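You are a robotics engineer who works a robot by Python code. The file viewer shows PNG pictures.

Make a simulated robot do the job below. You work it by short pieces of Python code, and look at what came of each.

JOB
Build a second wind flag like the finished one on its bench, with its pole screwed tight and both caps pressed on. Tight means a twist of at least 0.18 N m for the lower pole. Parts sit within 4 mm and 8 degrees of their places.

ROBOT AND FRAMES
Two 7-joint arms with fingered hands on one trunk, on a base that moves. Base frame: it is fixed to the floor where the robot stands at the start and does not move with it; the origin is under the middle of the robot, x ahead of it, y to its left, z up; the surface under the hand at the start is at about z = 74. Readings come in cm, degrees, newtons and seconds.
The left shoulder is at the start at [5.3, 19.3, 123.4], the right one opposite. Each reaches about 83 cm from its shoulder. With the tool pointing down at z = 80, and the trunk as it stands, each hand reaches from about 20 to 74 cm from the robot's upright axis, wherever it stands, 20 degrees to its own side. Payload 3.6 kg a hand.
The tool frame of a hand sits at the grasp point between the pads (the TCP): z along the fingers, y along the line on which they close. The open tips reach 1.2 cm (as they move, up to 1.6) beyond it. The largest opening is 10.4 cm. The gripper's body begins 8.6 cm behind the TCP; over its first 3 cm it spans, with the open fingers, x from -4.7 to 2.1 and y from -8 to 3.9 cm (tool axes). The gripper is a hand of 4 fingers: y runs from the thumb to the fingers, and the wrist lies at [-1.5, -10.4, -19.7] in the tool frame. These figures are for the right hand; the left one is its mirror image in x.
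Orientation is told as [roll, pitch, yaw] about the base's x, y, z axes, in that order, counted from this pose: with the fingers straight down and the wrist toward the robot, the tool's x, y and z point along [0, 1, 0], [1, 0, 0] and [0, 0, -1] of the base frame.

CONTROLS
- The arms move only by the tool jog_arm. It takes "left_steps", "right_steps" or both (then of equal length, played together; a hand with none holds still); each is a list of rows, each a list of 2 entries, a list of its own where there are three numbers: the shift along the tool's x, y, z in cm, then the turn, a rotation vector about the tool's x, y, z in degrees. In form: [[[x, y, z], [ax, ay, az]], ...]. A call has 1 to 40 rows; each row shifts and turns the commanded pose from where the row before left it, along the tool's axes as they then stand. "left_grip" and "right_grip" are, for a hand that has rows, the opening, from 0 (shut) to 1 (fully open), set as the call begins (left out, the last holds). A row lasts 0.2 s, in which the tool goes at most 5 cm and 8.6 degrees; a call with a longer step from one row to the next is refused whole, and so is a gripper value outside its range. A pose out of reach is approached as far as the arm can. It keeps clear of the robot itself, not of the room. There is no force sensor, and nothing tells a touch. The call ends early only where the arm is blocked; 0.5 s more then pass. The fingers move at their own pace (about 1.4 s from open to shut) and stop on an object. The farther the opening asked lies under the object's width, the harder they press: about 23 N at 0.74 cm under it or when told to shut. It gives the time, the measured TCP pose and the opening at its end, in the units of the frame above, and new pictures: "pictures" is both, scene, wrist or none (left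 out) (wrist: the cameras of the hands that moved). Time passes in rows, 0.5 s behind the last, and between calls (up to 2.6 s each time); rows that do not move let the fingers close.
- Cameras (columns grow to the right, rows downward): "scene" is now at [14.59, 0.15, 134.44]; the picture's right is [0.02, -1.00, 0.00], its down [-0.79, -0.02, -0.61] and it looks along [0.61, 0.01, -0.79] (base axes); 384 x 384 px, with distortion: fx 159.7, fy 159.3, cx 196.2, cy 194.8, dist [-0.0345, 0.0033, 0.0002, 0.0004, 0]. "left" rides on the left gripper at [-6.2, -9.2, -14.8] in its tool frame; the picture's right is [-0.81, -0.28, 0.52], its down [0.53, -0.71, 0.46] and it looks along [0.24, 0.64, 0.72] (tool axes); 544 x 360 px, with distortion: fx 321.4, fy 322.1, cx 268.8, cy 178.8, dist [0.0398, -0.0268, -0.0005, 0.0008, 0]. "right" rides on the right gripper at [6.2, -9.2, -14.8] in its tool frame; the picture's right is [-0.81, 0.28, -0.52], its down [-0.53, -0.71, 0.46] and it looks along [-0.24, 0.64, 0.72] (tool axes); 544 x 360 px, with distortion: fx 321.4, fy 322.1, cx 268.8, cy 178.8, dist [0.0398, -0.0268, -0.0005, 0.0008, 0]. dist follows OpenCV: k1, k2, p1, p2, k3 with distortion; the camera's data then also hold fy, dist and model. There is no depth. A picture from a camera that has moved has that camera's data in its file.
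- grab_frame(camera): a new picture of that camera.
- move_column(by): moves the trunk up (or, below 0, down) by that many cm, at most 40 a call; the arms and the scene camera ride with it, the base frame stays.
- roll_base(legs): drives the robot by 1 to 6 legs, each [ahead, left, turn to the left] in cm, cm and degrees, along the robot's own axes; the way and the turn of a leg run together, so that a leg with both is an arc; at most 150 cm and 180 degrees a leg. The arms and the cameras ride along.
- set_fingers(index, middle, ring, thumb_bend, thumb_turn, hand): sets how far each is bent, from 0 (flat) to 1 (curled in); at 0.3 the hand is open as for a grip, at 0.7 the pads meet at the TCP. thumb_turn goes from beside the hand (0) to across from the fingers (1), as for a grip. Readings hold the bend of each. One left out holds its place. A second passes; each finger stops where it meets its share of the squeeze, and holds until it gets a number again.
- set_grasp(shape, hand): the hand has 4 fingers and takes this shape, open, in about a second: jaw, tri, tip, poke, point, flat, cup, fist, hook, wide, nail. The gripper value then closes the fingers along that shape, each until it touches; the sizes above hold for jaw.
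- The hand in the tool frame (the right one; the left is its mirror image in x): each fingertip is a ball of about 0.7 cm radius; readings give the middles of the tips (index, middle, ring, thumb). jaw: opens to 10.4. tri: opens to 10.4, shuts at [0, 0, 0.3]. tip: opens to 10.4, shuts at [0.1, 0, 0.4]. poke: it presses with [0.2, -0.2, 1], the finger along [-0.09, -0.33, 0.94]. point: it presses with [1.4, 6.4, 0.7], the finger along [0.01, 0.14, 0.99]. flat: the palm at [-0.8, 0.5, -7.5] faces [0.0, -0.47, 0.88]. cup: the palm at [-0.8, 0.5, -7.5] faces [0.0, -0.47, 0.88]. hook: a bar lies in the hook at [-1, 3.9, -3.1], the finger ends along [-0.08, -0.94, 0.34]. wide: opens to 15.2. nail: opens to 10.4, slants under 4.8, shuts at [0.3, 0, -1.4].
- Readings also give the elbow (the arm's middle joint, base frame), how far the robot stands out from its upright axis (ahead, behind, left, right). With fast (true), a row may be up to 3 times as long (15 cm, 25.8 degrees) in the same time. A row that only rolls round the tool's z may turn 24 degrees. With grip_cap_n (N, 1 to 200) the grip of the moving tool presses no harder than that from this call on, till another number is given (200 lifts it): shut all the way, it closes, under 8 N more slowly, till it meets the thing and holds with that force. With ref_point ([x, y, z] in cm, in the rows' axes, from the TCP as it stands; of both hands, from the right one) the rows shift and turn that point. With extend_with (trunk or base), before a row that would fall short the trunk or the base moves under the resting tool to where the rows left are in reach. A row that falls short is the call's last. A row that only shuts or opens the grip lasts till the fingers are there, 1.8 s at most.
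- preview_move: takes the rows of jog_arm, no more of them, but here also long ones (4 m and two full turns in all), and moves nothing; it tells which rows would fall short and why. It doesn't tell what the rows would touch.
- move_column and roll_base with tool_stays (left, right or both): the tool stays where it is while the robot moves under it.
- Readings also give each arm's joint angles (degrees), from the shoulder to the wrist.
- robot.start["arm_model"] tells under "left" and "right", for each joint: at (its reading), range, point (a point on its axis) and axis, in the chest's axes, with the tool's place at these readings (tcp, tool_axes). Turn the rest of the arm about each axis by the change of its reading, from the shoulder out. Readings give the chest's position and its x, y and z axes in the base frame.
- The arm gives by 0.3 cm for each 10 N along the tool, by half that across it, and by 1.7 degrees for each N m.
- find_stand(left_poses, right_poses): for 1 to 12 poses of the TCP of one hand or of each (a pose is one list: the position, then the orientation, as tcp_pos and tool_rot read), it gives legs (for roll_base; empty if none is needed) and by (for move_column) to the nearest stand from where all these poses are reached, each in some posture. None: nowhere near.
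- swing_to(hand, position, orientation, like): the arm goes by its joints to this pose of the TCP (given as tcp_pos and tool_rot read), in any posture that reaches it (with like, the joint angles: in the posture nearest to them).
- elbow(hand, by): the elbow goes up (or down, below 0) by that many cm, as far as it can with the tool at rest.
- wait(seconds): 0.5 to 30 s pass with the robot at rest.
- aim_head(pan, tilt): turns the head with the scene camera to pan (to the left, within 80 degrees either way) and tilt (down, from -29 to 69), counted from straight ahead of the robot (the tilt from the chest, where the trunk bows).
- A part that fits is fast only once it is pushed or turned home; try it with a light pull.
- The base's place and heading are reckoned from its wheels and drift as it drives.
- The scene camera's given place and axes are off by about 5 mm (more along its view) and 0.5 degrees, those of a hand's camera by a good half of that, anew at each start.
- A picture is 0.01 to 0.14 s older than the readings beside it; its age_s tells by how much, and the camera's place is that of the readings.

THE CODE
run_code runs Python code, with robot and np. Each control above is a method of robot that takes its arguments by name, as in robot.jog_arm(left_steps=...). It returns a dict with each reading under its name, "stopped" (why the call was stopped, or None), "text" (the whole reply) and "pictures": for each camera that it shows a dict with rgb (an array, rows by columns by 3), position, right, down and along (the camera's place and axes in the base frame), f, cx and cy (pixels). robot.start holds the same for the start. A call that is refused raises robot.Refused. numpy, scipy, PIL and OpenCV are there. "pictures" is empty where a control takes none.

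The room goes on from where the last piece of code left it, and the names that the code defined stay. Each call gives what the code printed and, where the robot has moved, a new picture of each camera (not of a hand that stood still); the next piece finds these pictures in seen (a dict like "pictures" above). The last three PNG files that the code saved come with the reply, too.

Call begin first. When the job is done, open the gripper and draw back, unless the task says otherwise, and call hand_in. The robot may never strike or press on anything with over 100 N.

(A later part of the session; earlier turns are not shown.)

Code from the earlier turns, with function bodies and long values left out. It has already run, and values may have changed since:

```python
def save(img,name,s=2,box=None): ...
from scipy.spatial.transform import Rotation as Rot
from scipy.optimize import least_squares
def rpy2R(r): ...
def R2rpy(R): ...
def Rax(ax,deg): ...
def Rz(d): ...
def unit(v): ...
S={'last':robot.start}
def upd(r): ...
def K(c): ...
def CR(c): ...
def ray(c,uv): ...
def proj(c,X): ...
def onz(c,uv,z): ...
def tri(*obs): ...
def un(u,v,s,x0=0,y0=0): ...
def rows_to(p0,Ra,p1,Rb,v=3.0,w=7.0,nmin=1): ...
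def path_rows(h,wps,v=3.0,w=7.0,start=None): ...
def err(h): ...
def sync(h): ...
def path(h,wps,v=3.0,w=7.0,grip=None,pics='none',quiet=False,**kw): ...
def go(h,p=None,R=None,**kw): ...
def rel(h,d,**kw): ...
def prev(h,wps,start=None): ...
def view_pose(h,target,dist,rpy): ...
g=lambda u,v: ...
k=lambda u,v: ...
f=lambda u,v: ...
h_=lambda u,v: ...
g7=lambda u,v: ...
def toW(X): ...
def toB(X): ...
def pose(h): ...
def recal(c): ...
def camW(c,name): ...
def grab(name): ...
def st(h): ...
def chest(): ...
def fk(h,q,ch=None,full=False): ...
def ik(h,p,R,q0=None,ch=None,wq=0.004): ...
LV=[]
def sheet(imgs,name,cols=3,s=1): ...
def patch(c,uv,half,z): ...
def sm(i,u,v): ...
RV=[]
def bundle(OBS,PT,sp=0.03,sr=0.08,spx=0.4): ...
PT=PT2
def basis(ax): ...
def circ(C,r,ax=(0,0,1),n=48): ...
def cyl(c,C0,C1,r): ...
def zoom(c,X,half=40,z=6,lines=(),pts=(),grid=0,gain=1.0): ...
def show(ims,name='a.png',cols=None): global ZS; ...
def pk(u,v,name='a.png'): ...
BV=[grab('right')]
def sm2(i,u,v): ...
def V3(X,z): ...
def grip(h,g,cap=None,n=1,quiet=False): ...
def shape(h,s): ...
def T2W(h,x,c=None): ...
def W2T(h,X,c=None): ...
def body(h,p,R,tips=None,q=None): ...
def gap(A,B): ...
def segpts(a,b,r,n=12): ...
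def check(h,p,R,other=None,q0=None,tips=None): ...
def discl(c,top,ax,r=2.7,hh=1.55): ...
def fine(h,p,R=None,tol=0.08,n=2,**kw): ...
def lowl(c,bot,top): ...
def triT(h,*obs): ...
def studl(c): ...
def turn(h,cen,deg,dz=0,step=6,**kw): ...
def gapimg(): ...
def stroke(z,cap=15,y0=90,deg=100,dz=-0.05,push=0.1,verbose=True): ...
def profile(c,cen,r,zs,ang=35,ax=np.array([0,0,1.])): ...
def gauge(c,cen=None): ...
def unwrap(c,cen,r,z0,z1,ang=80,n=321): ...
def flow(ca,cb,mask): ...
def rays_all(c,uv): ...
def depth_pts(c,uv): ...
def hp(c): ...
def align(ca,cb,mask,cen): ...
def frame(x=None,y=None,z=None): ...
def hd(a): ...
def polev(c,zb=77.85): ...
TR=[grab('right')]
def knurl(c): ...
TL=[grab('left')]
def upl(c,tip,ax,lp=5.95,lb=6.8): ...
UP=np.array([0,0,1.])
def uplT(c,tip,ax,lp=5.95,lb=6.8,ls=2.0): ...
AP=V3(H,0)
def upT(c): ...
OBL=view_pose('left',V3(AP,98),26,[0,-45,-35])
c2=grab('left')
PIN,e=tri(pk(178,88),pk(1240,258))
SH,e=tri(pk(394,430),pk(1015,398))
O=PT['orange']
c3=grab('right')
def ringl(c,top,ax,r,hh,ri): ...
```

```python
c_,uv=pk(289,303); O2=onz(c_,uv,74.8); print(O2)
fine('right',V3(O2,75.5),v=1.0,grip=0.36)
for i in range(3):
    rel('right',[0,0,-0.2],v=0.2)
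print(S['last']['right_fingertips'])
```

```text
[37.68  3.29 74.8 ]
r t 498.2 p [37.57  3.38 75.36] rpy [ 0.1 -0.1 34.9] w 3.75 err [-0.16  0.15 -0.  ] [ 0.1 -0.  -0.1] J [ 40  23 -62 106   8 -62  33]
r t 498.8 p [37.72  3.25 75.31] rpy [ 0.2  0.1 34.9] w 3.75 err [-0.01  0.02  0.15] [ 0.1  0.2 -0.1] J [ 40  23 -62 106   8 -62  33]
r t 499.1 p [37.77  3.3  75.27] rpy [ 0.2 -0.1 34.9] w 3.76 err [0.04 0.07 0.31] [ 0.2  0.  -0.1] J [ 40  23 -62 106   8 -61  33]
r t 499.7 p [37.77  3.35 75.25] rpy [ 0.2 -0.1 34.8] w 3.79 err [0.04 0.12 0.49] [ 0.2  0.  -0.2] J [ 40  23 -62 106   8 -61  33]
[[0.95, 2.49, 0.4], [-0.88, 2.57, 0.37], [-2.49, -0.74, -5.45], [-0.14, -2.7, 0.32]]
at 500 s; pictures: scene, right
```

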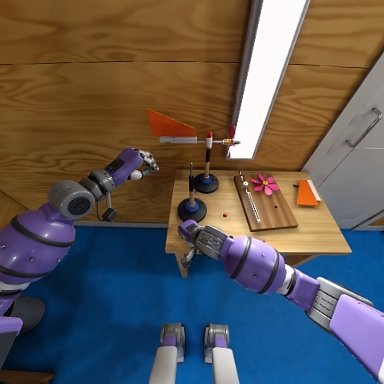

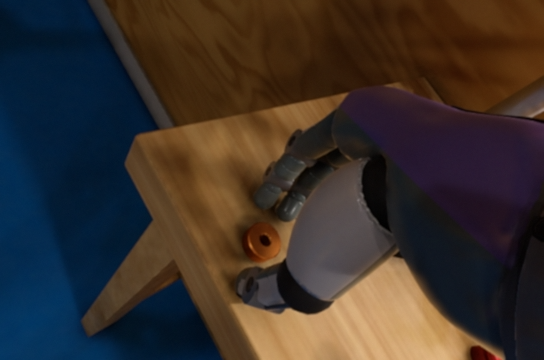

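```python
rel('right',[0,0,0.5],v=0.3)
grip('right',0,cap=6,n=3); c2=grab('right'); st('right')
rel('right',[0,0,2.4],v=0.6); c3=grab('right'); print(S['last']['right_fingertips'])
show([zoom(cc,T2W('right',[0,0,0.5],cc),45,7,gain=1.3,lines=ringl(cc,T2W('right',[0,0,0.5],cc),UP,1.1,.7,.38)) for cc in(c2,c3)])
```

```text
r t 500.4 p [37.67  3.44 75.19] rpy [ 0.   0.  34.8] w 3.83 err [-0.06  0.22 -0.07] [ 0.   0.  -0.2] J [ 40  23 -62 106   8 -62  33]
grip 0 w 1.46 tips [[0.95, 1.17, 0.48], [-0.89, 1.34, 0.39], [-2.5, -0.77, -6.09], [-0.02, -1.68, 0.28]] bend [0.66, 0.65, 0.99, 0.62, 1.0]
r t 502.3 p [37.69  3.42 75.22] rpy [ 0.   0.  34.8] w 1.46 err [-0.04  0.19 -0.04] [ 0.   0.  -0.2] J [ 40  23 -62 106   8 -62  33]
r t 503.6 p [37.68  3.27 77.7 ] rpy [ 0.   0.  34.8] w 1.46 err [-0.04  0.05  0.04] [ 0.   0.  -0.2] J [ 41  24 -61 110  10 -66  32]
[[0.9, 1.13, 0.41], [-0.89, 1.34, 0.39], [-2.52, -0.37, -6.49], [-0.02, -1.68, 0.28]]
at 504 s; pictures: scene, right, a.png
```

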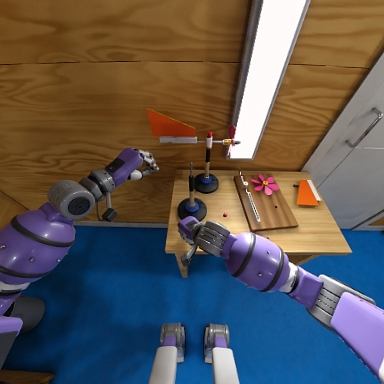

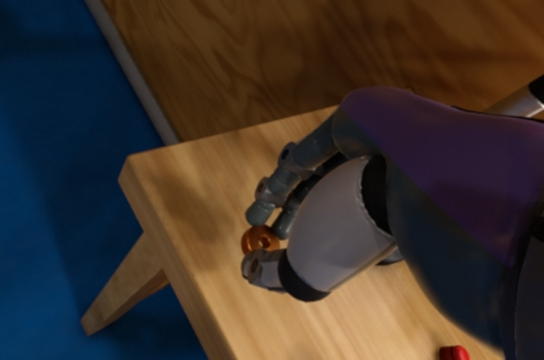

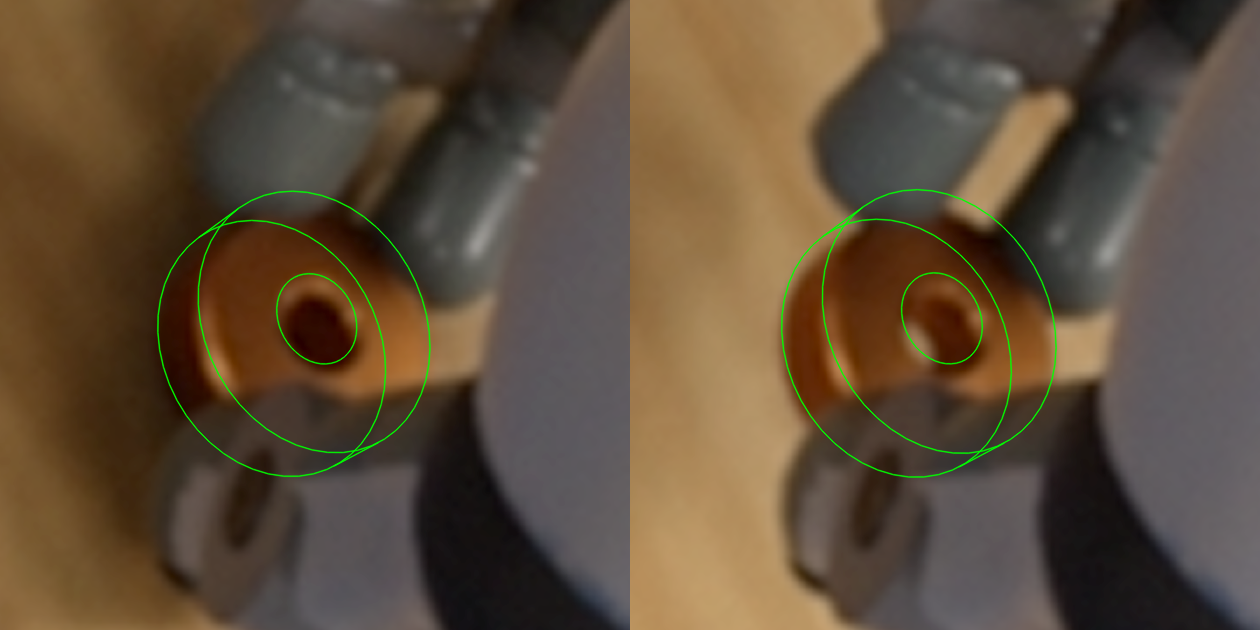

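```python
OBL=view_pose('left',V3(AP,102),25,[0,-52,-48]); check('left',*OBL,other=(V3(PIN,103.8),[0,0,35]))
go('left',*OBL,v=2)
path('right',[([40,1,92],None),([44,-1,106],None),(V3(PIN,106),None)],v=2.0)
fine('right',V3(PIN,104.0),v=1)
c2=grab('left');c3=grab('right')
rT=np.array([0.03,-0.05,0.5])
def pinl(c): return cyl(c,SH,PIN,.28)
show([zoom(cc,PIN+[0,0,1],hf,720/2/hf,gain=1.3,lines=pinl(cc)+ringl(cc,T2W('right',rT,cc),UP,1.05,.7,.36)) for cc,hf in((c2,40),(c3,45))])
```

```text
l [ 53.37  13.22 103.84] q [ 33  32  -4 109  92 -42 -49] e0.01 other6.3 table28.9 {'model': np.float64(8.9), 'wall': np.float64(18.8), 'base': np.float64(25.1)}
l t 504.7 p [ 53.34  13.18 103.83] rpy [  0.2 -51.9 -47.9] w 0.0 err [-0.03 -0.04 -0.01] [ 0.2 -0.   0.3] J [ 37  49 -21 109 109 -23 -55]
r t 509.4 p [ 51.95   2.43 106.06] rpy [ 0.1  0.1 34.8] w 0.0 err [-0.26  0.19  0.06] [ 0.   0.1 -0.2] J [ 80  15 -45 103  44 -95  24]
r t 511.4 p [ 52.32   2.19 104.05] rpy [ 0.   0.  34.8] w 0.0 err [-0.12  0.05  0.11] [ 0.   0.  -0.2] J [ 78  16 -46 103  43 -92  24]
at 511 s; pictures: scene, right, left, a.png
```

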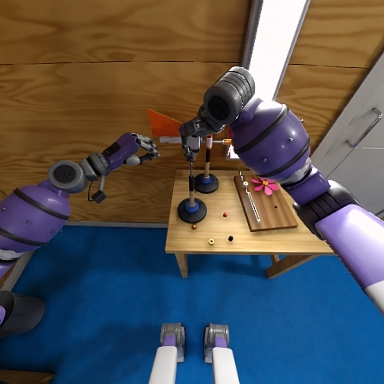

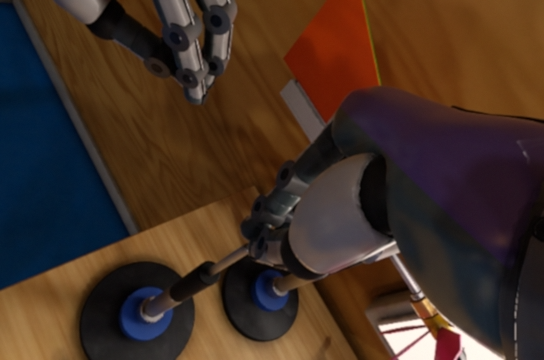

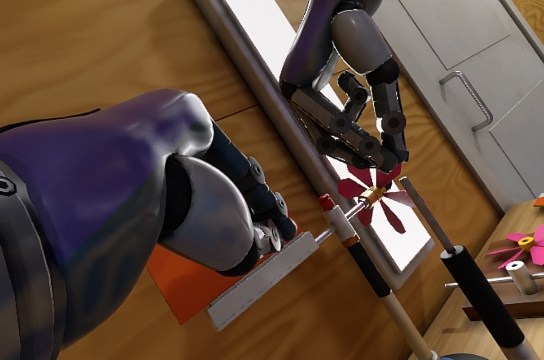

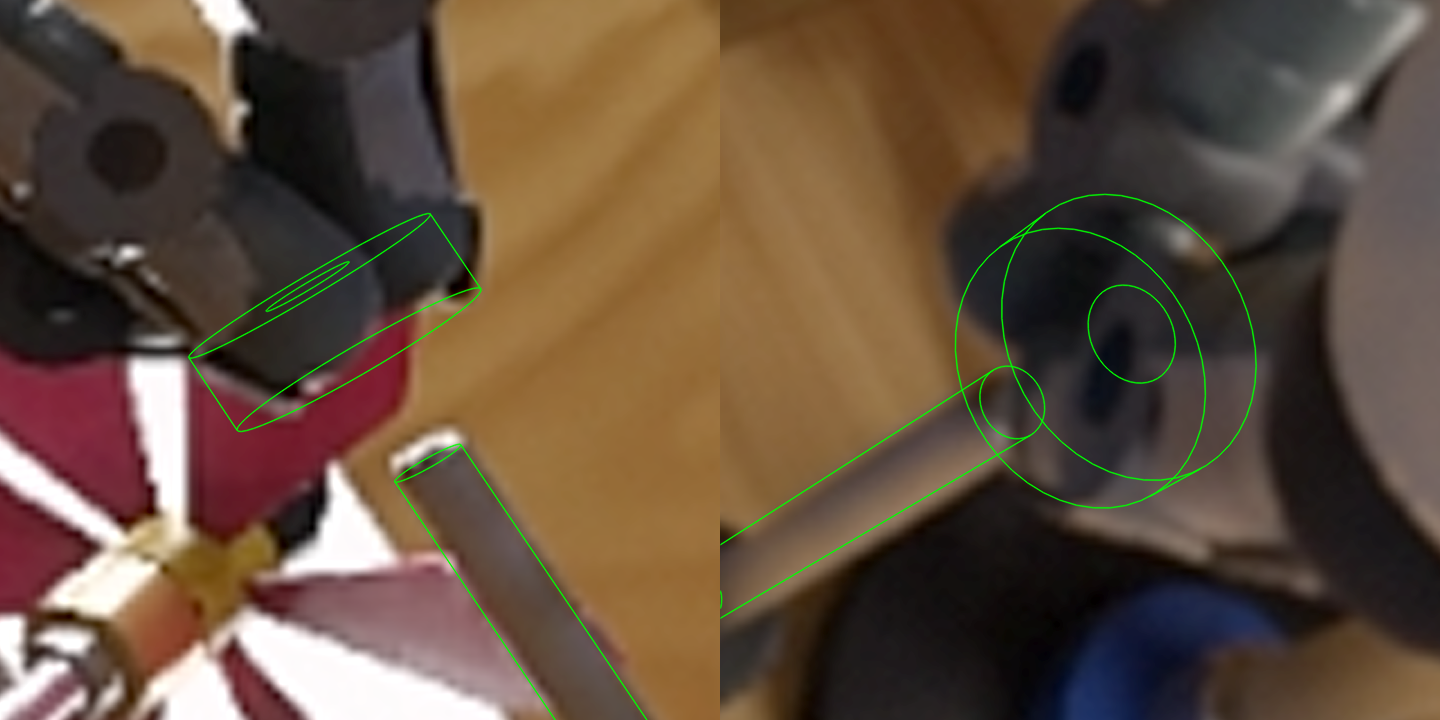

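```python
s_=grab('scene'); print(onz(s_,(195,227),74.5))
rel('right',[0,0,2],quiet=True)
path('right',[([44,-2,106],None),([42,0,95],None)],v=2.5,quiet=True)
shape('right','nail'); grip('right',0.33,cap=5)
path('right',[([41,0,86],None)],v=2.5)
c3=grab('right')
save(c3['rgb'],'a.png',2)
```

```text
[43.69  1.26 74.5 ]
grip 0.33 w 3.58 tips [[0.09, 2.47, -1.34], [-0.86, -0.4, -4.8], [-2.52, -0.74, -5.43], [0.16, -2.56, -1.57]] bend [0.68, 0.93, 0.95, 0.48, 1.0]
r t 518.3 p [40.92  0.11 86.05] rpy [ 0.1  0.  34.9] w 3.56 err [-0.08  0.11  0.05] [ 0.1  0.1 -0.1] J [ 50  28 -56 120  22 -76  31]
at 518 s; pictures: scene, right, a.png
```

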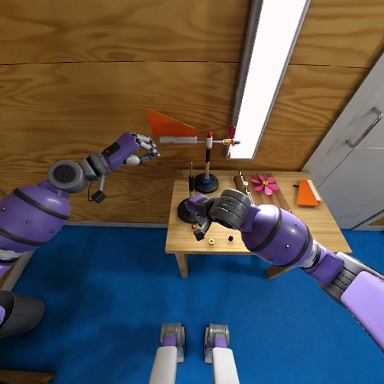

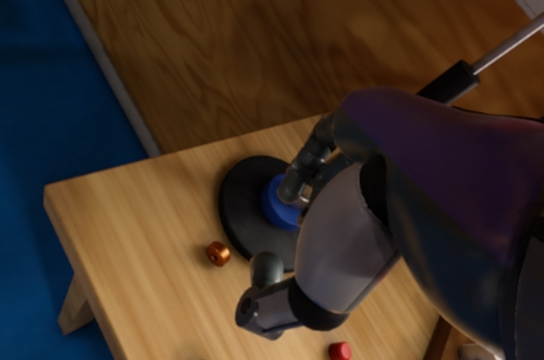

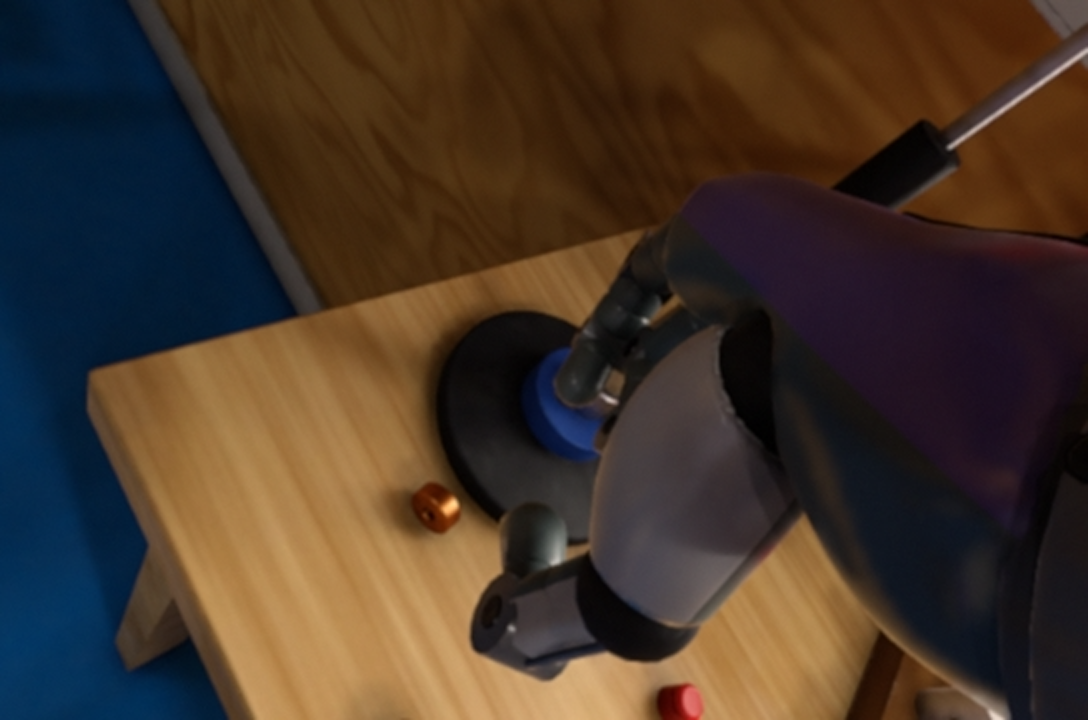

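```python
RG=onz(c3,(218,254),75.05); print(RG)
p,R=view_pose('left',RG,25,[0,-30,-50]); check('left',p,R)
path('left',[([48,18,95],[0,-40,-48]),(p,R)],v=2)
c2=grab('left'); c4=grab('right')
show([zoom(cc,RG,30,10,gain=1.3) for cc in(c2,c4)])
```

```text
[43.49  1.16 75.05]
l [45.93 11.16 79.5 ] q [ 28  43 -36  96  96 -21 -63] e0.00 other7.3 table4.4 {'model': np.float64(21.2), 'wall': np.float64(25.6), 'base': np.float64(4.5)}
l t 522.4 p [46.01 11.03 79.59] rpy [  0.1 -30.2 -49.7] w 0.0 err [ 0.07 -0.13  0.09] [-0.1 -0.2  0.4] J [ 28  42 -35  97  94 -21 -62]
at 522 s; pictures: scene, left, a.png
```

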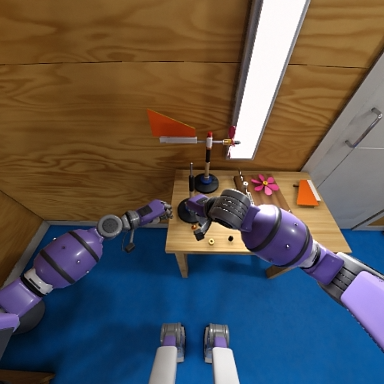

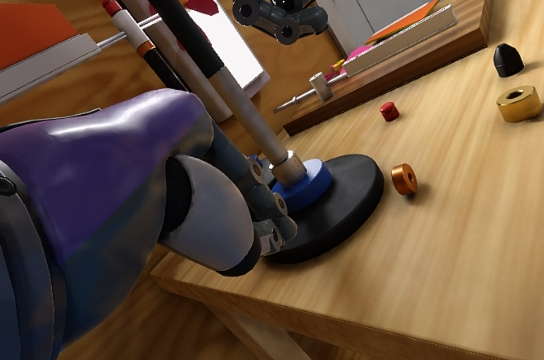

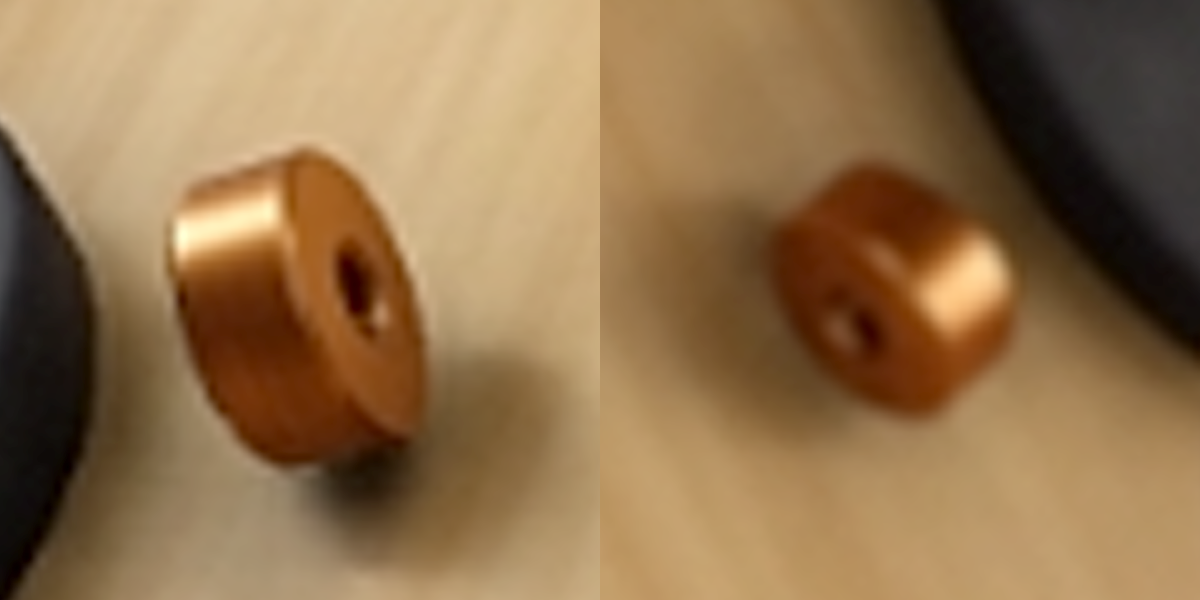

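```python
F,e=tri(pk(362,287),pk(850,322)); print(F,e)
def sil_fit(model,x0,obs,sig=None):
    # obs: list of (cam, uv points on the outline of a convex body); model(x)->3D points
    from scipy.spatial import ConvexHull
    def f(x):
        r=[]
        X=model(x)
        for c,U in obs:
            hq=ConvexHull(proj(c,X)).equations
            r.append((np.array(U)@hq[:,:2].T+hq[:,2]).max(1))
        r=np.concatenate(r)
        return r if sig is None else np.r_[r,0.4*(x-x0)/sig]
    s=least_squares(f,np.array(x0,float),diff_step=1e-5); return s.x,np.sqrt(np.mean(s.fun**2))
def pks(L,name='a.png'):
    q=[pk(u,v,name) for u,v in L]; return q[0][0],[t[1] for t in q]
o1=pks([(305,146),(245,163),(190,188),(168,245),(180,330),(215,415),(280,467),(340,458),(405,440),(428,375),(415,280),(370,190)])
o2=pks([(875,160),(825,190),(775,232),(782,300),(840,380),(915,418),(965,385),(1015,335),(1012,265),(955,190)])
def mdl(x): a_=hd(x[3]); C=x[:3]; return np.vstack([circ(C+a_*x[5]/2,x[4]-.06,a_),circ(C-a_*x[5]/2,x[4]-.06,a_),circ(C+a_*(x[5]/2-.06),x[4],a_),circ(C-a_*(x[5]/2-.06),x[4],a_)])
x,e=sil_fit(mdl,[43.7,1.2,75.05,10,1.05,0.9],[o1,o2]); print(x,e, x[:3]-hd(x[3])*x[5]/2)
RG=x[:3]; RA=x[3]
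check('right',V3(RG,75.4),[0,0,RA+90])
```

```text
[43.    1.16 75.09] [0.02 0.02]
[43.5   1.22 75.05 11.07  1.07  0.93] 0.29520886499269733 [43.05  1.13 75.05]
r [43.5   1.22 75.4 ] q [ 55  15 -49  73  68 -72 -69] e0.01 other3.3 table1.8 {'model': np.float64(11.4), 'wall': np.float64(23.9), 'base': np.float64(2.5)}
at 522 s; pictures: none, as the robot has not moved
```

```python
rel('left',[-1,3,0.5],quiet=True)
shape('right','tip'); grip('right',0.36,cap=4)
Rr=rpy2R([0,0,RA+90])
go('right',V3(RG,84),Rr,v=2,quiet=True)
fine('right',V3(RG,78),v=1.5)
tips=np.array(S['last']['right_fingertips']); print(tips)
fine('right',V3(RG,75.45),v=0.8)
c2=grab('left'); c4=grab('right'); tips=np.array(S['last']['right_fingertips'])
def rgl(c,C,a_): return cyl(c,C-a_*.45,C+a_*.45,1.07)
show([zoom(cc,RG,60,6,gain=1.3,lines=rgl(cc,RG,hd(RA)),pts=[T2W('right',t) for t in tips[[0,3]]]) for cc in(c2,c4)])
```

```text
grip 0.36 w 3.81 tips [[-0.01, 2.61, 0.4], [-0.86, -0.4, -4.8], [-2.52, -0.74, -5.43], [-0.03, -2.69, 0.27]] bend [0.55, 0.93, 0.95, 0.55, 1.0]
r t 530.6 p [43.49  1.22 78.06] rpy [ -0.   -0.1 101.2] w 3.81 err [0.06 0.21 0.07] [0.1 0.  0.1] J [ 66  23 -66  78  81 -63 -62]
[[-0.01  2.61  0.4 ]
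 [-0.86 -0.4  -4.8 ]
 [-2.52 -0.74 -5.43]
 [-0.03 -2.69  0.27]]
r t 532.4 p [43.44  1.2  75.46] rpy [ -0.   -0.1 101.2] w 3.81 err [-0.14  0.1  -0.1 ] [0.1 0.  0.1] J [ 64  21 -66  74  81 -61 -66]
at 532 s; pictures: scene, right, left, a.png
```

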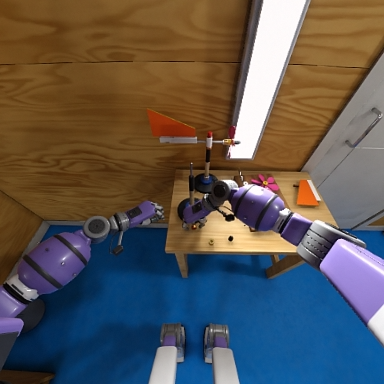

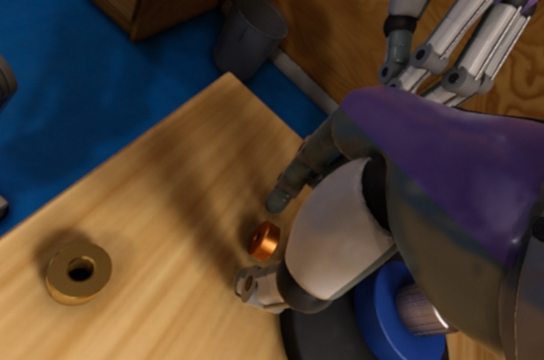

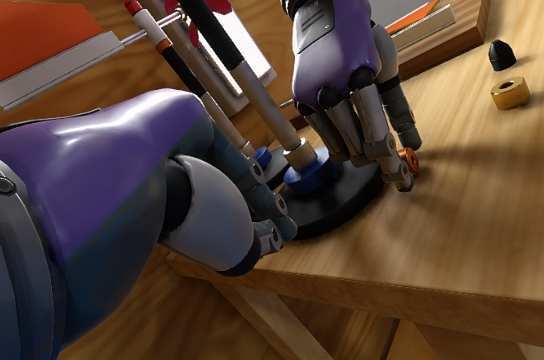

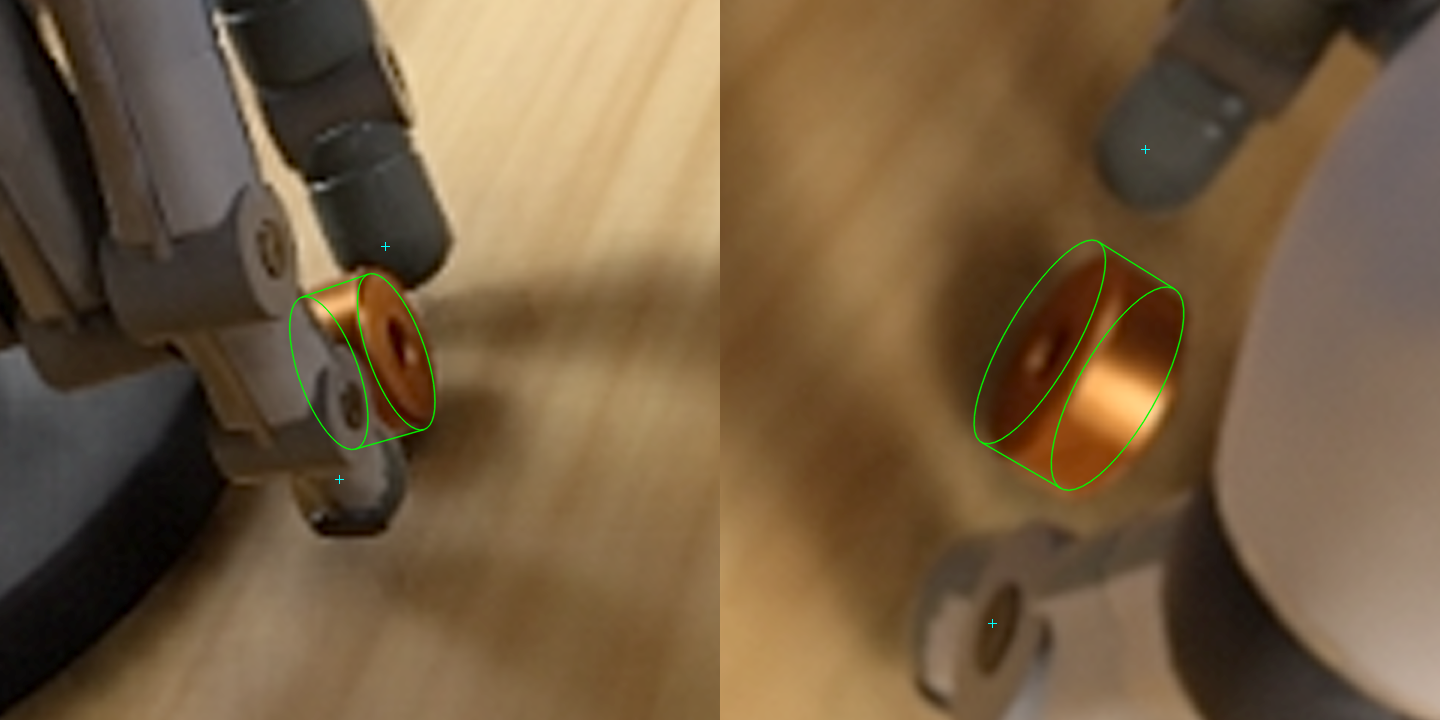

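```python
rel('right',[0.12,0.02,-0.03],quiet=True)
grip('right',0,cap=4,n=3); ca=grab('right')
rel('right',[0,0,1.0],v=0.5); cb=grab('right'); print(S['last']['right_fingertips'])
upd(robot.wait(seconds=6)); cc_=grab('right'); print(S['last']['right_fingertips'],S['last']['right_gripper_width'])
show([zoom(cc,T2W('right',[0,0,0.4],cc),40,6,gain=1.4,lines=rgl(cc,T2W('right',[0,0,0.4],cc),hd(RA))) for cc in(ca,cb,cc_)])
```

```text
grip 0 w 1.57 tips [[0.05, 1.44, 0.57], [-0.87, -0.31, -5.46], [-2.58, -0.7, -6.1], [-0.04, -1.77, 0.26]] bend [0.63, 0.97, 0.99, 0.62, 1.0]
r t 535.5 p [43.75  1.24 76.46] rpy [  0.    0.  101.2] w 1.63 err [ 0.04  0.13 -0.07] [0.  0.  0.1] J [ 65  21 -66  75  81 -62 -65]
[[-0.01, 1.38, 0.41], [-0.91, -0.24, -5.45], [-2.53, -0.63, -6.21], [-0.04, -1.77, 0.26]]
[[-0.01, 1.38, 0.41], [-0.91, -0.24, -5.45], [-2.53, -0.63, -6.21], [-0.04, -1.77, 0.26]] 1.63
at 541 s; pictures: scene, right, a.png
```

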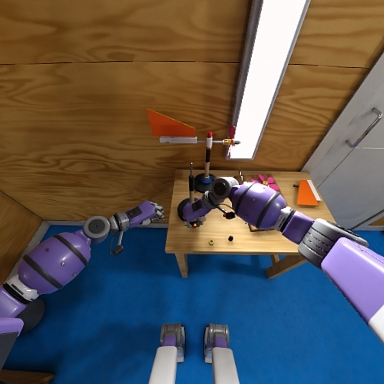

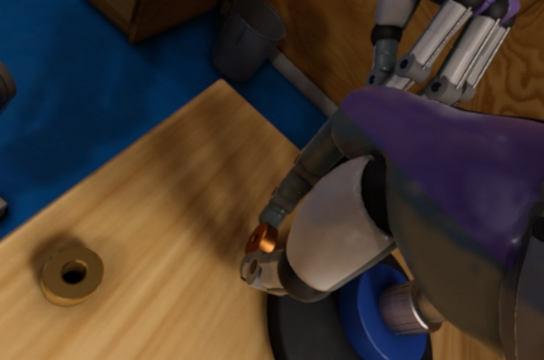

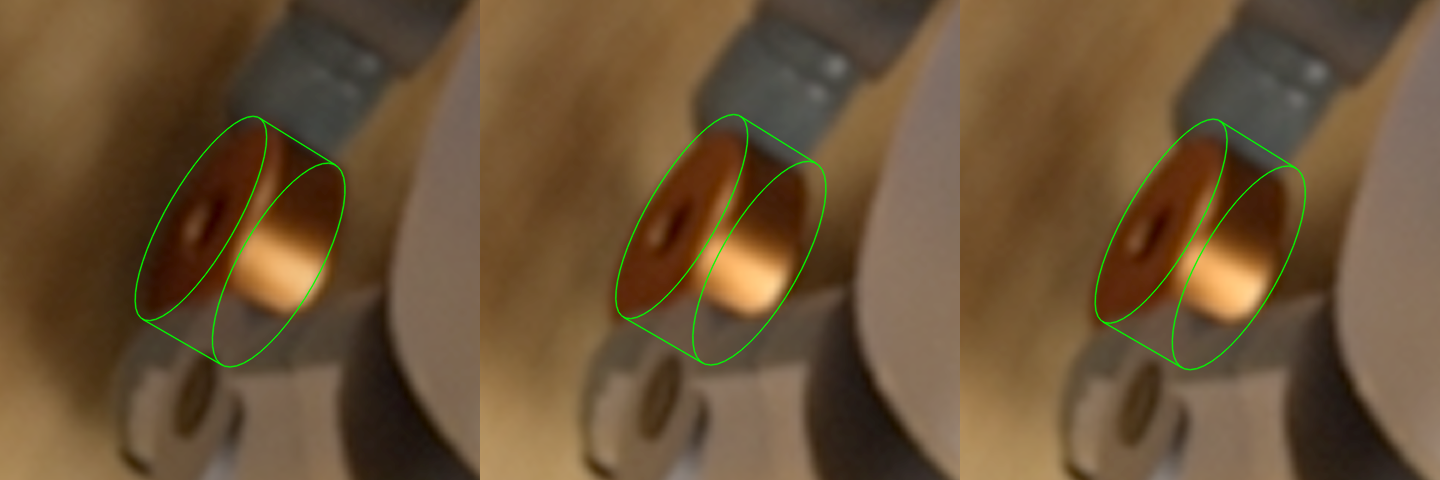

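```python
Rs=frame(x=[0,0,1],z=hd(90))
wps=[([43.5,0,81],None),([45,-4,86],Rs)]
prev('right',wps+[([47,-4,104],Rs),(V3(PIN,104),frame(x=[0,0,1],z=hd(80))),(V3(PIN,96),frame(x=[0,0,1],z=hd(80)))])
path('right',wps,v=1.5,w=5); print(S['last']['right_fingertips'])
c4=grab('right'); c2=grab('left')
show([zoom(cc,T2W('right',[0,0,0.4],cc),40,6,gain=1.4,lines=rgl(cc,T2W('right',[0,-.1,0.4],cc),UP)) for cc in(c4,c2)])
```

```text
every row is in reach
right fingertips at the last pose, as now bent (base frame): [[50.6, 25.7, 96.0], [49.6, 19.7, 95.1], [49.4, 19.0, 93.5], [47.4, 25.3, 96.0]]
r t 548.0 p [45.   -3.87 86.16] rpy [90.   0.1 -0.3] w 1.73 err [0.   0.13 0.16] [ 0.   0.1 -0.3] J [ 24  27 -27  83 141 -35 -29]
[[0.05, 1.49, 0.46], [-0.91, -0.24, -5.45], [-2.41, -0.5, -6.35], [0.02, -1.7, 0.37]]
at 548 s; pictures: scene, right, a.png
```

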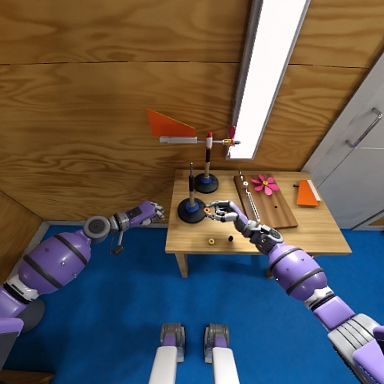

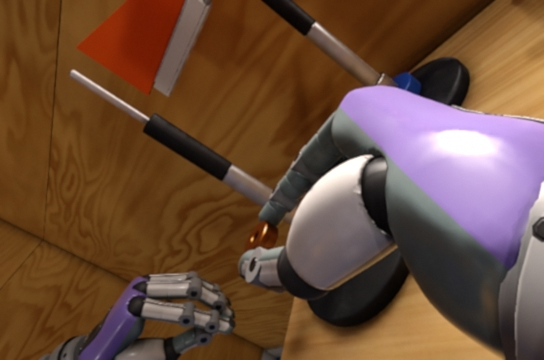

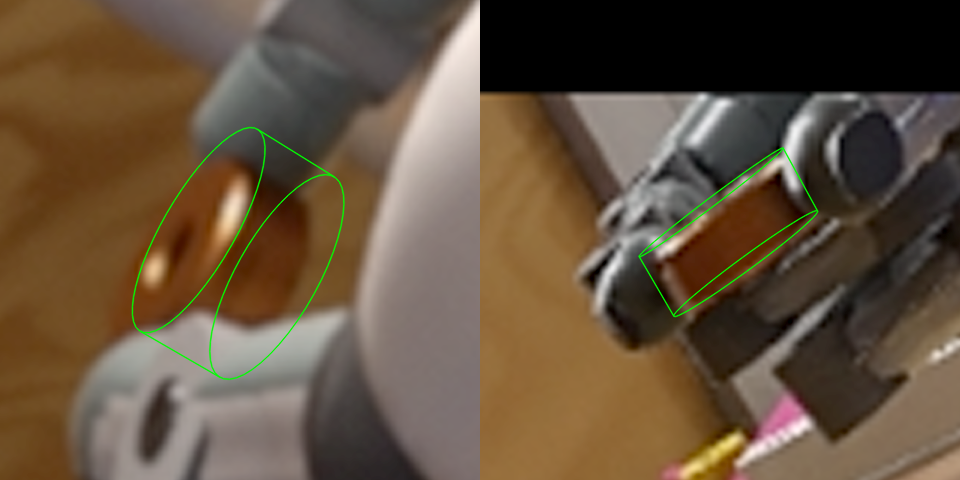

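```python
upd(robot.wait(seconds=2)); c5=grab('right'); c2=grab('left'); tips=np.array(S['last']['right_fingertips']); print(tips,S['last']['right_gripper_width'])
show([zoom(cc,T2W('right',[0,0,0.4],cc),40,6,gain=1.4,pts=[T2W('right',t,cc) for t in tips[[0,3]]]) for cc in(c4,c5,c2)])
```

```text
[[ 0.05  1.49  0.46]
 [-0.91 -0.24 -5.45]
 [-2.41 -0.5  -6.35]
 [ 0.07 -1.85  0.33]] 1.87
at 550 s; pictures: scene, a.png
```

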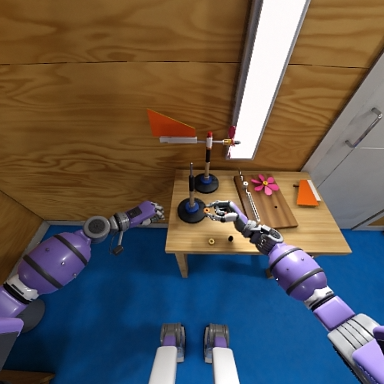

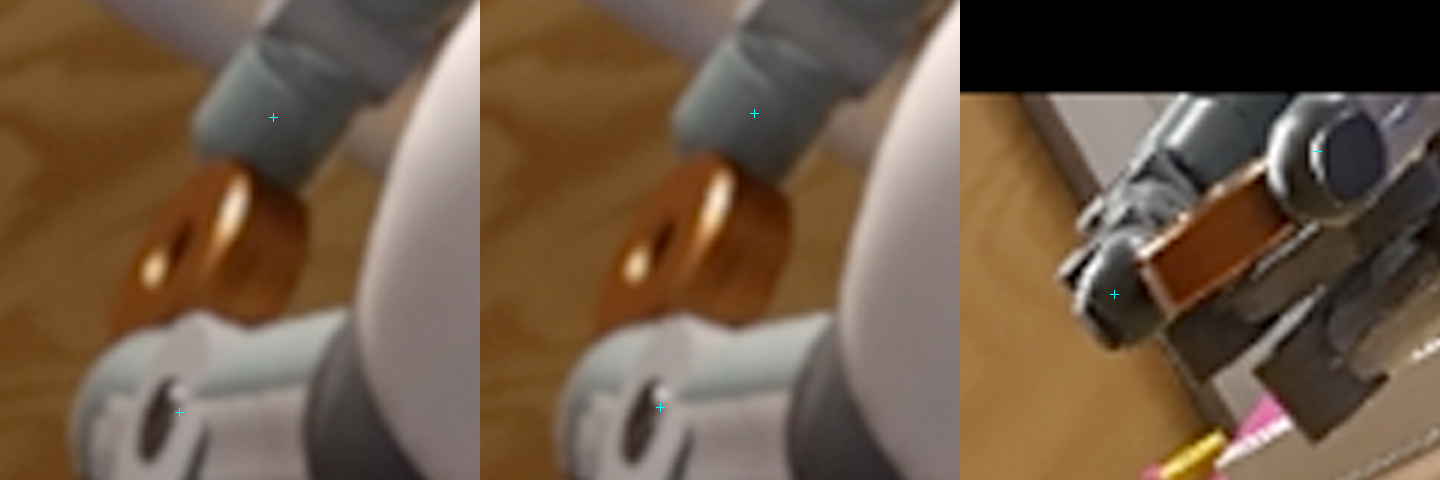

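```python
print([proj(cc,T2W('right',[0,0,0.4],cc)) for cc in(cb,cc_,c4,c5)])
X,e=tri(pk(695,258),pk(1213,237)); print(W2T('right',X),e)
show([zoom(cc,(270,235),60,5,gain=1.4) for cc in(cc_,c5)])
```

```text
[array([262.85, 239.56]), array([262.75, 239.33]), array([265.86, 234.36]), array([265.98, 234.65])]
[ 0.01 -0.22  0.6 ] [0.08 0.08]
at 550 s; pictures: a.png
```

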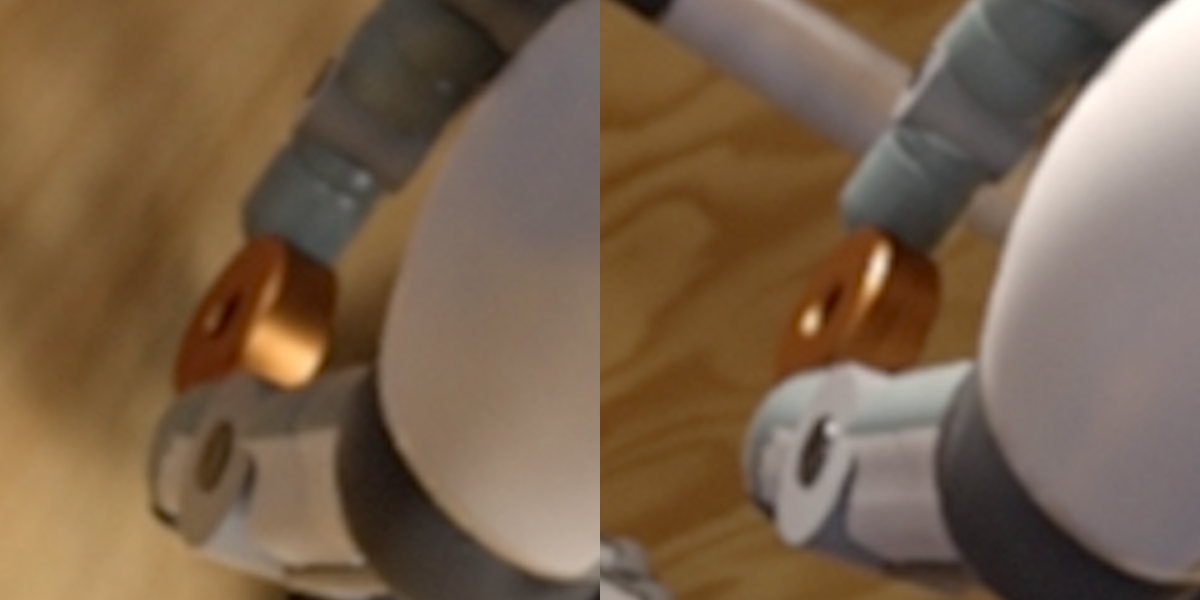

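```python
def camT(c):
    p,R=c['tcp'][c['name']]; return R.T@(c['p_raw']-p), R.T@c['R_raw']
Rref=camT(RV[0])[1]
for c in RV+BV+[TR[0],TR[-1],cb,cc_,c4,c5]:
    t,R=camT(c); print(t,np.degrees(Rot.from_matrix(Rref.T@R).as_rotvec()),R2rpy(c['tcp']['right'][1]).round(0))
Rref=camT(LV[0])[1]
for c in LV+[TL[0],c2]:
    t,R=camT(c); print(t,np.degrees(Rot.from_matrix(Rref.T@R).as_rotvec()),R2rpy(c['tcp']['left'][1]).round(0))
r=robot.grab_frame(camera='right'); print(r.keys())
```

```text
[  6.18  -9.21 -14.99] [0. 0. 0.] [ 0.  0. 20.]
[  6.26  -9.25 -15.04] [-0.05  0.19  0.02] [-0. 10. 45.]
[  6.47  -9.21 -15.08] [-0.03  0.01  0.12] [ -0. -20.  35.]
[  6.23  -9.34 -14.87] [-0.03  0.09  0.18] [-16.   5.  15.]
[  6.17  -9.18 -14.8 ] [0.05 0.01 0.15] [15.  0. 60.]
[  6.22  -9.11 -14.85] [-0.09  0.06  0.14] [-0. 10. -0.]
[  6.3   -9.34 -14.8 ] [-0.15  0.12  0.2 ] [-0.  0. -0.]
[  6.26  -9.22 -14.98] [-0.08  0.03 -0.  ] [-0.  0. -0.]
[  6.27  -9.18 -14.96] [-0.09  0.07  0.08] [ 0.  0. -0.]
[  6.25  -9.27 -14.89] [-0.03  0.14  0.05] [ -0. -15.  35.]
[  6.27  -9.25 -14.7 ] [-0.15  0.08 -0.  ] [90.  0.  5.]
[  6.27  -9.42 -14.82] [-0.13  0.13  0.04] [ 90.   0. -13.]
[  6.25  -9.11 -14.94] [-0.04  0.22  0.09] [  0.   0. 101.]
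[  6.22  -9.12 -14.93] [0.01 0.2  0.09] [  0.   0. 101.]
[  6.2   -9.26 -14.71] [-0.24  0.09  0.1 ] [90.  0. -0.]
[  6.21  -9.29 -14.68] [-0.1   0.16  0.11] [90.  0. -0.]
[ -6.16  -9.35 -14.76] [0. 0. 0.] [  0.   0. -20.]
[ -6.15  -9.26 -14.77] [-0.09  0.24 -0.16] [  0.  10. -45.]
[ -6.38  -9.08 -14.87] [-0.15  0.03 -0.08] [  0. -20. -35.]
[ -6.34  -9.25 -14.89] [-0.22  0.13 -0.15] [ 15.   5. -10.]
[ -6.07  -9.22 -14.79] [-0.21 -0.02 -0.19] [-15.   0. -60.]
[ -6.25  -9.22 -14.94] [-0.24  0.17  0.15] [ 0. 15.  5.]
[ -6.26  -9.23 -14.82] [-0.13  0.1  -0.08] [ -0. -39. -30.]
[ -6.31  -9.19 -14.96] [-0.15  0.02  0.04] [  0. -30. -50.]
dict_keys(['stopped', 'text', 'taken', 'pictures'])
at 550 s; pictures: none, as the robot has not moved
```

```python
MOUNT={}
for h,L in(('right',RV+BV+TR),('left',LV+TL[:2]+[c2])):
    MOUNT[h]=(np.array([6.24*(1 if h=='right' else -1),-9.23,-14.86]),Rot.from_matrix([camT(c)[1] for c in L]).mean().as_matrix())
_grab=grab
def grab(name):
    c=_grab(name)
    if name in MOUNT:
        t,M=MOUNT[name]; R=c['R_raw']@M.T; c['tcp_read']=c['tcp'][name]; c['tcp'][name]=(c['p_raw']-R@t,R)
    return c
def both():
    a,b=grab('left'),grab('right'); a['tcp']['right']=b['tcp']['right']; b['tcp']['left']=a['tcp']['left']; return a,b
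OBL=view_pose('left',V3(AP,102),25,[0,-55,-50])
Rs=frame(x=[0,0,1],z=hd(80))
check('left',*OBL,other=(V3(PIN,103),Rs))
path('left',[([46,18,92],[0,-40,-48]),OBL],v=2.5)
path('right',[([47,-4,98],None),([49.5,-2,103.6],Rs),(V3(PIN,103.4)-Rs@[0,-0.2,0.55],Rs)],v=2)
c2,c3=both()
show([zoom(cc,PIN+[0,0,1],hf,720/2/hf,gain=1.3,lines=pinl(cc)+rgl(cc,T2W('right',[0,-0.2,0.55],cc),UP)) for cc,hf in((c2,36),(c3,45))])
```

```text
l [ 53.7   13.24 103.46] q [ 35  43 -15 105 116 -30 -66] e0.00 other8.1 table28.5 {'model': np.float64(8.5), 'wall': np.float64(18.4), 'base': np.float64(24.7)}
l t 552.9 p [ 53.72  13.15 103.43] rpy [ -0.2 -55.  -49.8] w 0.0 err [ 0.02 -0.09 -0.03] [-0.1  0.1  0. ] J [ 36  44 -17 105 117 -29 -66]
r t 556.1 p [ 52.16   1.91 103.35] rpy [89.9  0.1 -9.8] w 1.68 err [-0.15  0.25 -0.05] [-0.1  0.1  0.2] J [ 55  42 -59 109 144  12  -4]
at 556 s; pictures: scene, right, left, a.png
```

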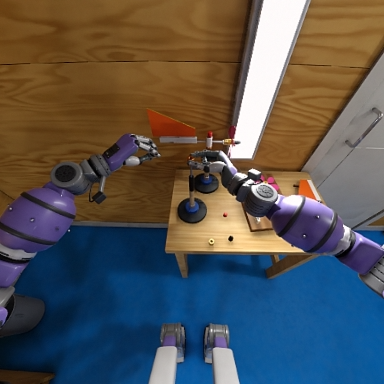

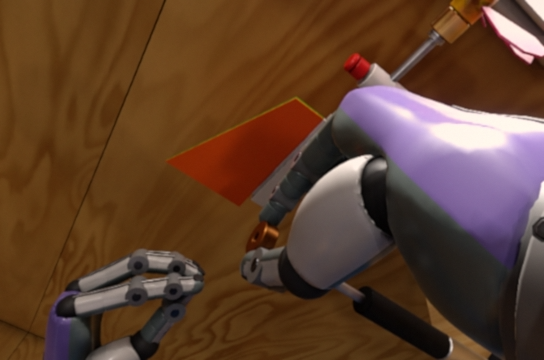

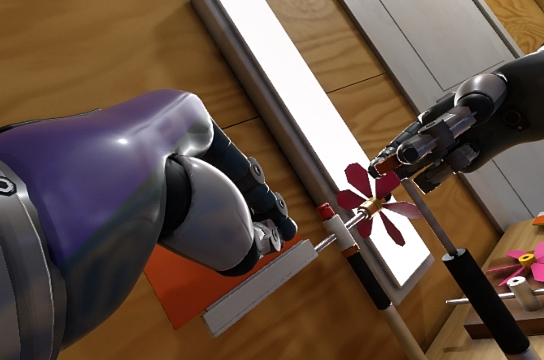

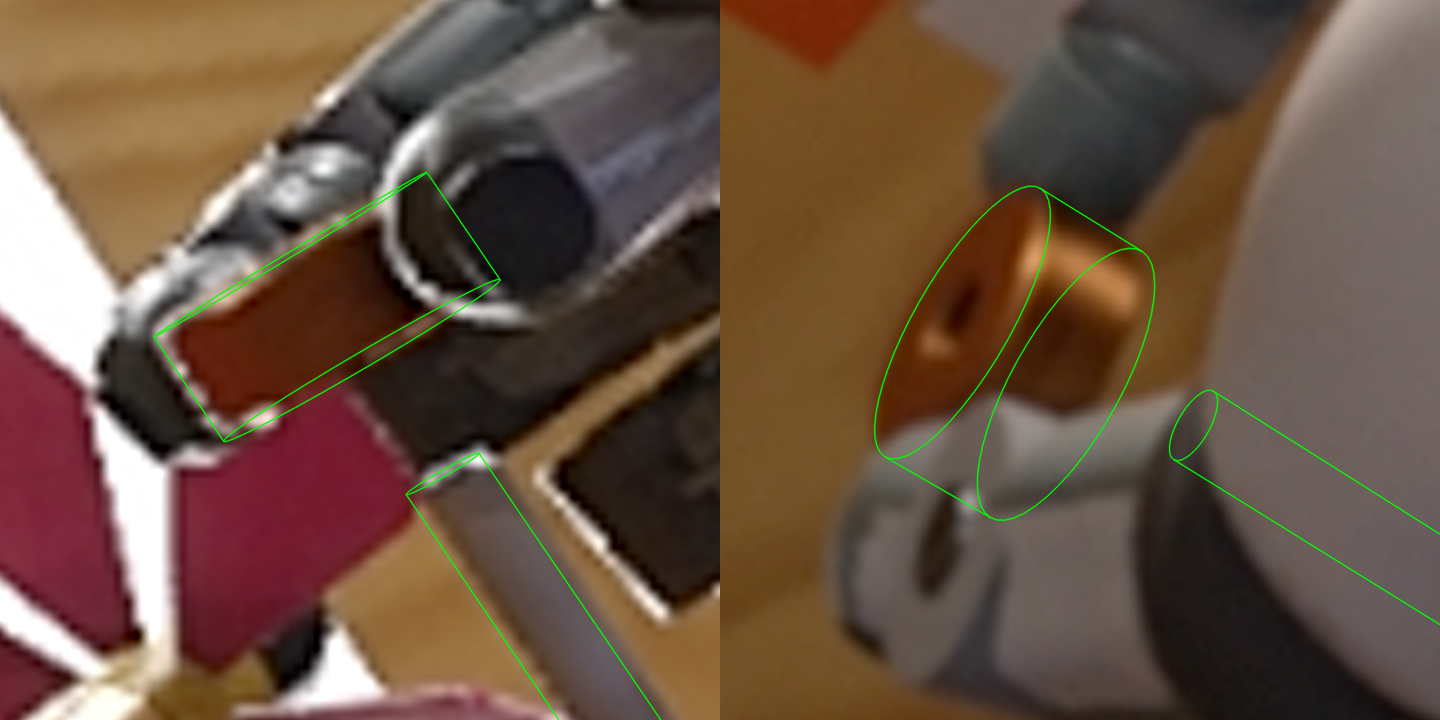

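```python
pt_l=pk(455,467); rg_r=pk(960,318)
show([zoom(c3,SH+[0,0,0.8],40,9,gain=1.5,lines=pinl(c3)+[circ(SH,.8)]),zoom(c2,SH+[0,0,0.8],40,9,gain=1.5,lines=pinl(c2)+[circ(SH,.8)])])
print(T2W('right',[0,-0.2,0.55],c3)-PIN)
```

```text
[-0.09  0.2   1.44]
at 556 s; pictures: a.png
```

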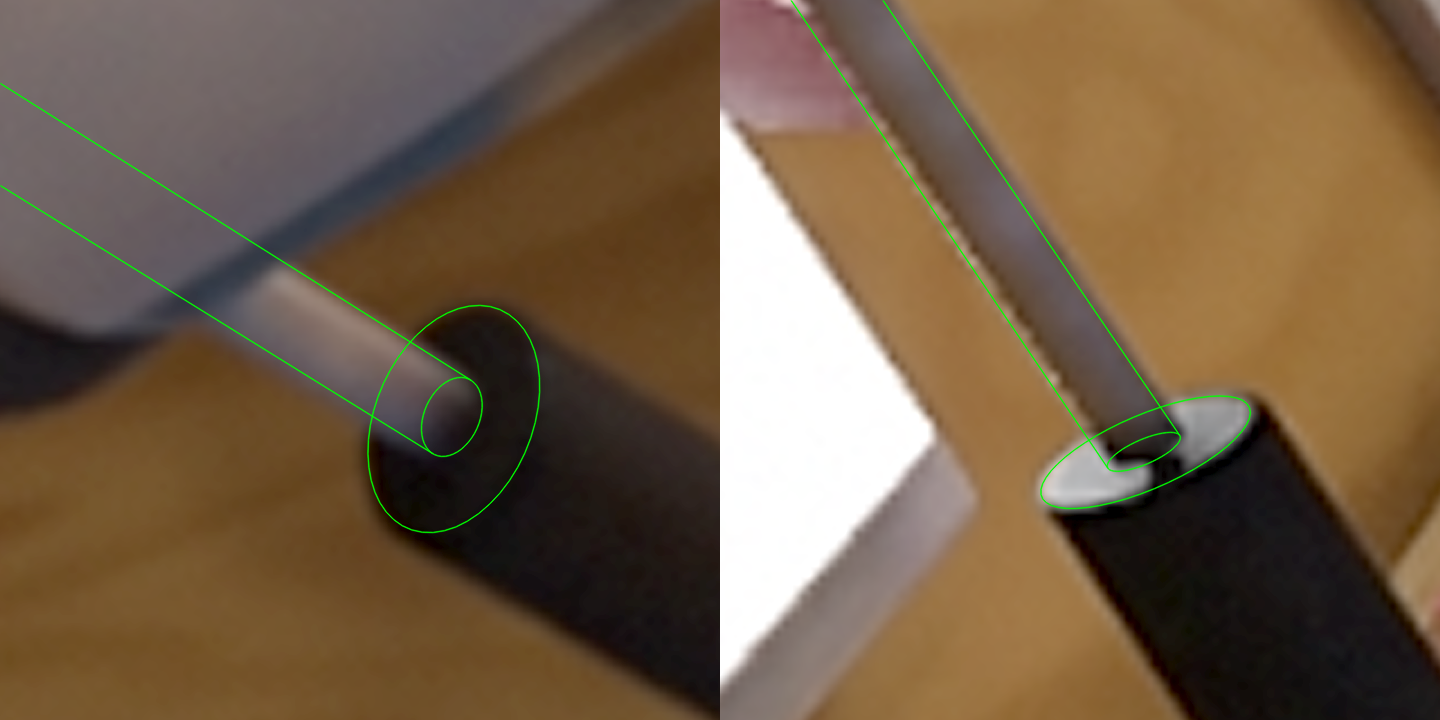

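```python
def axis_pt(obs,ax,ref):
    ax=unit(ax);A=[ax];b=[ax@ref]
    for c,uv in obs:
        o,d=ray(c,uv); n=unit(np.cross(d,ax)); A.append(n); b.append(n@o)
    return np.linalg.lstsq(np.array(A),np.array(b),rcond=None)[0]
pn=axis_pt([pt_l,pk(240,300)],UP,PIN)+V3(PIN-SH,0)*0.3
rg=axis_pt([rg_r,(c2,proj(c2,T2W('right',[0,-0.2,0.55],c2))+[0.2,-0.1])],UP,PIN)
print(pn,rg,pn-rg)
rel('right',pn-rg+[0,0,-0.6],v=0.5)
ims=[]
c2,c3=both(); ims.append(zoom(c2,PIN+[0,0,0.5],24,7.5,gain=1.5,lines=cyl(c2,V3(pn,99),V3(pn,103.5),.28)))
show(ims)
```

```text
[ 52.07   2.27 101.88] [ 52.11   2.42 101.88] [-0.04 -0.16  0.  ]
r t 556.9 p [ 52.17   1.83 102.83] rpy [89.9  0.1 -9.8] w 1.68 err [-0.11  0.33  0.03] [-0.1  0.1  0.2] J [ 54  41 -58 108 142  11  -4]
at 557 s; pictures: scene, right, a.png
```

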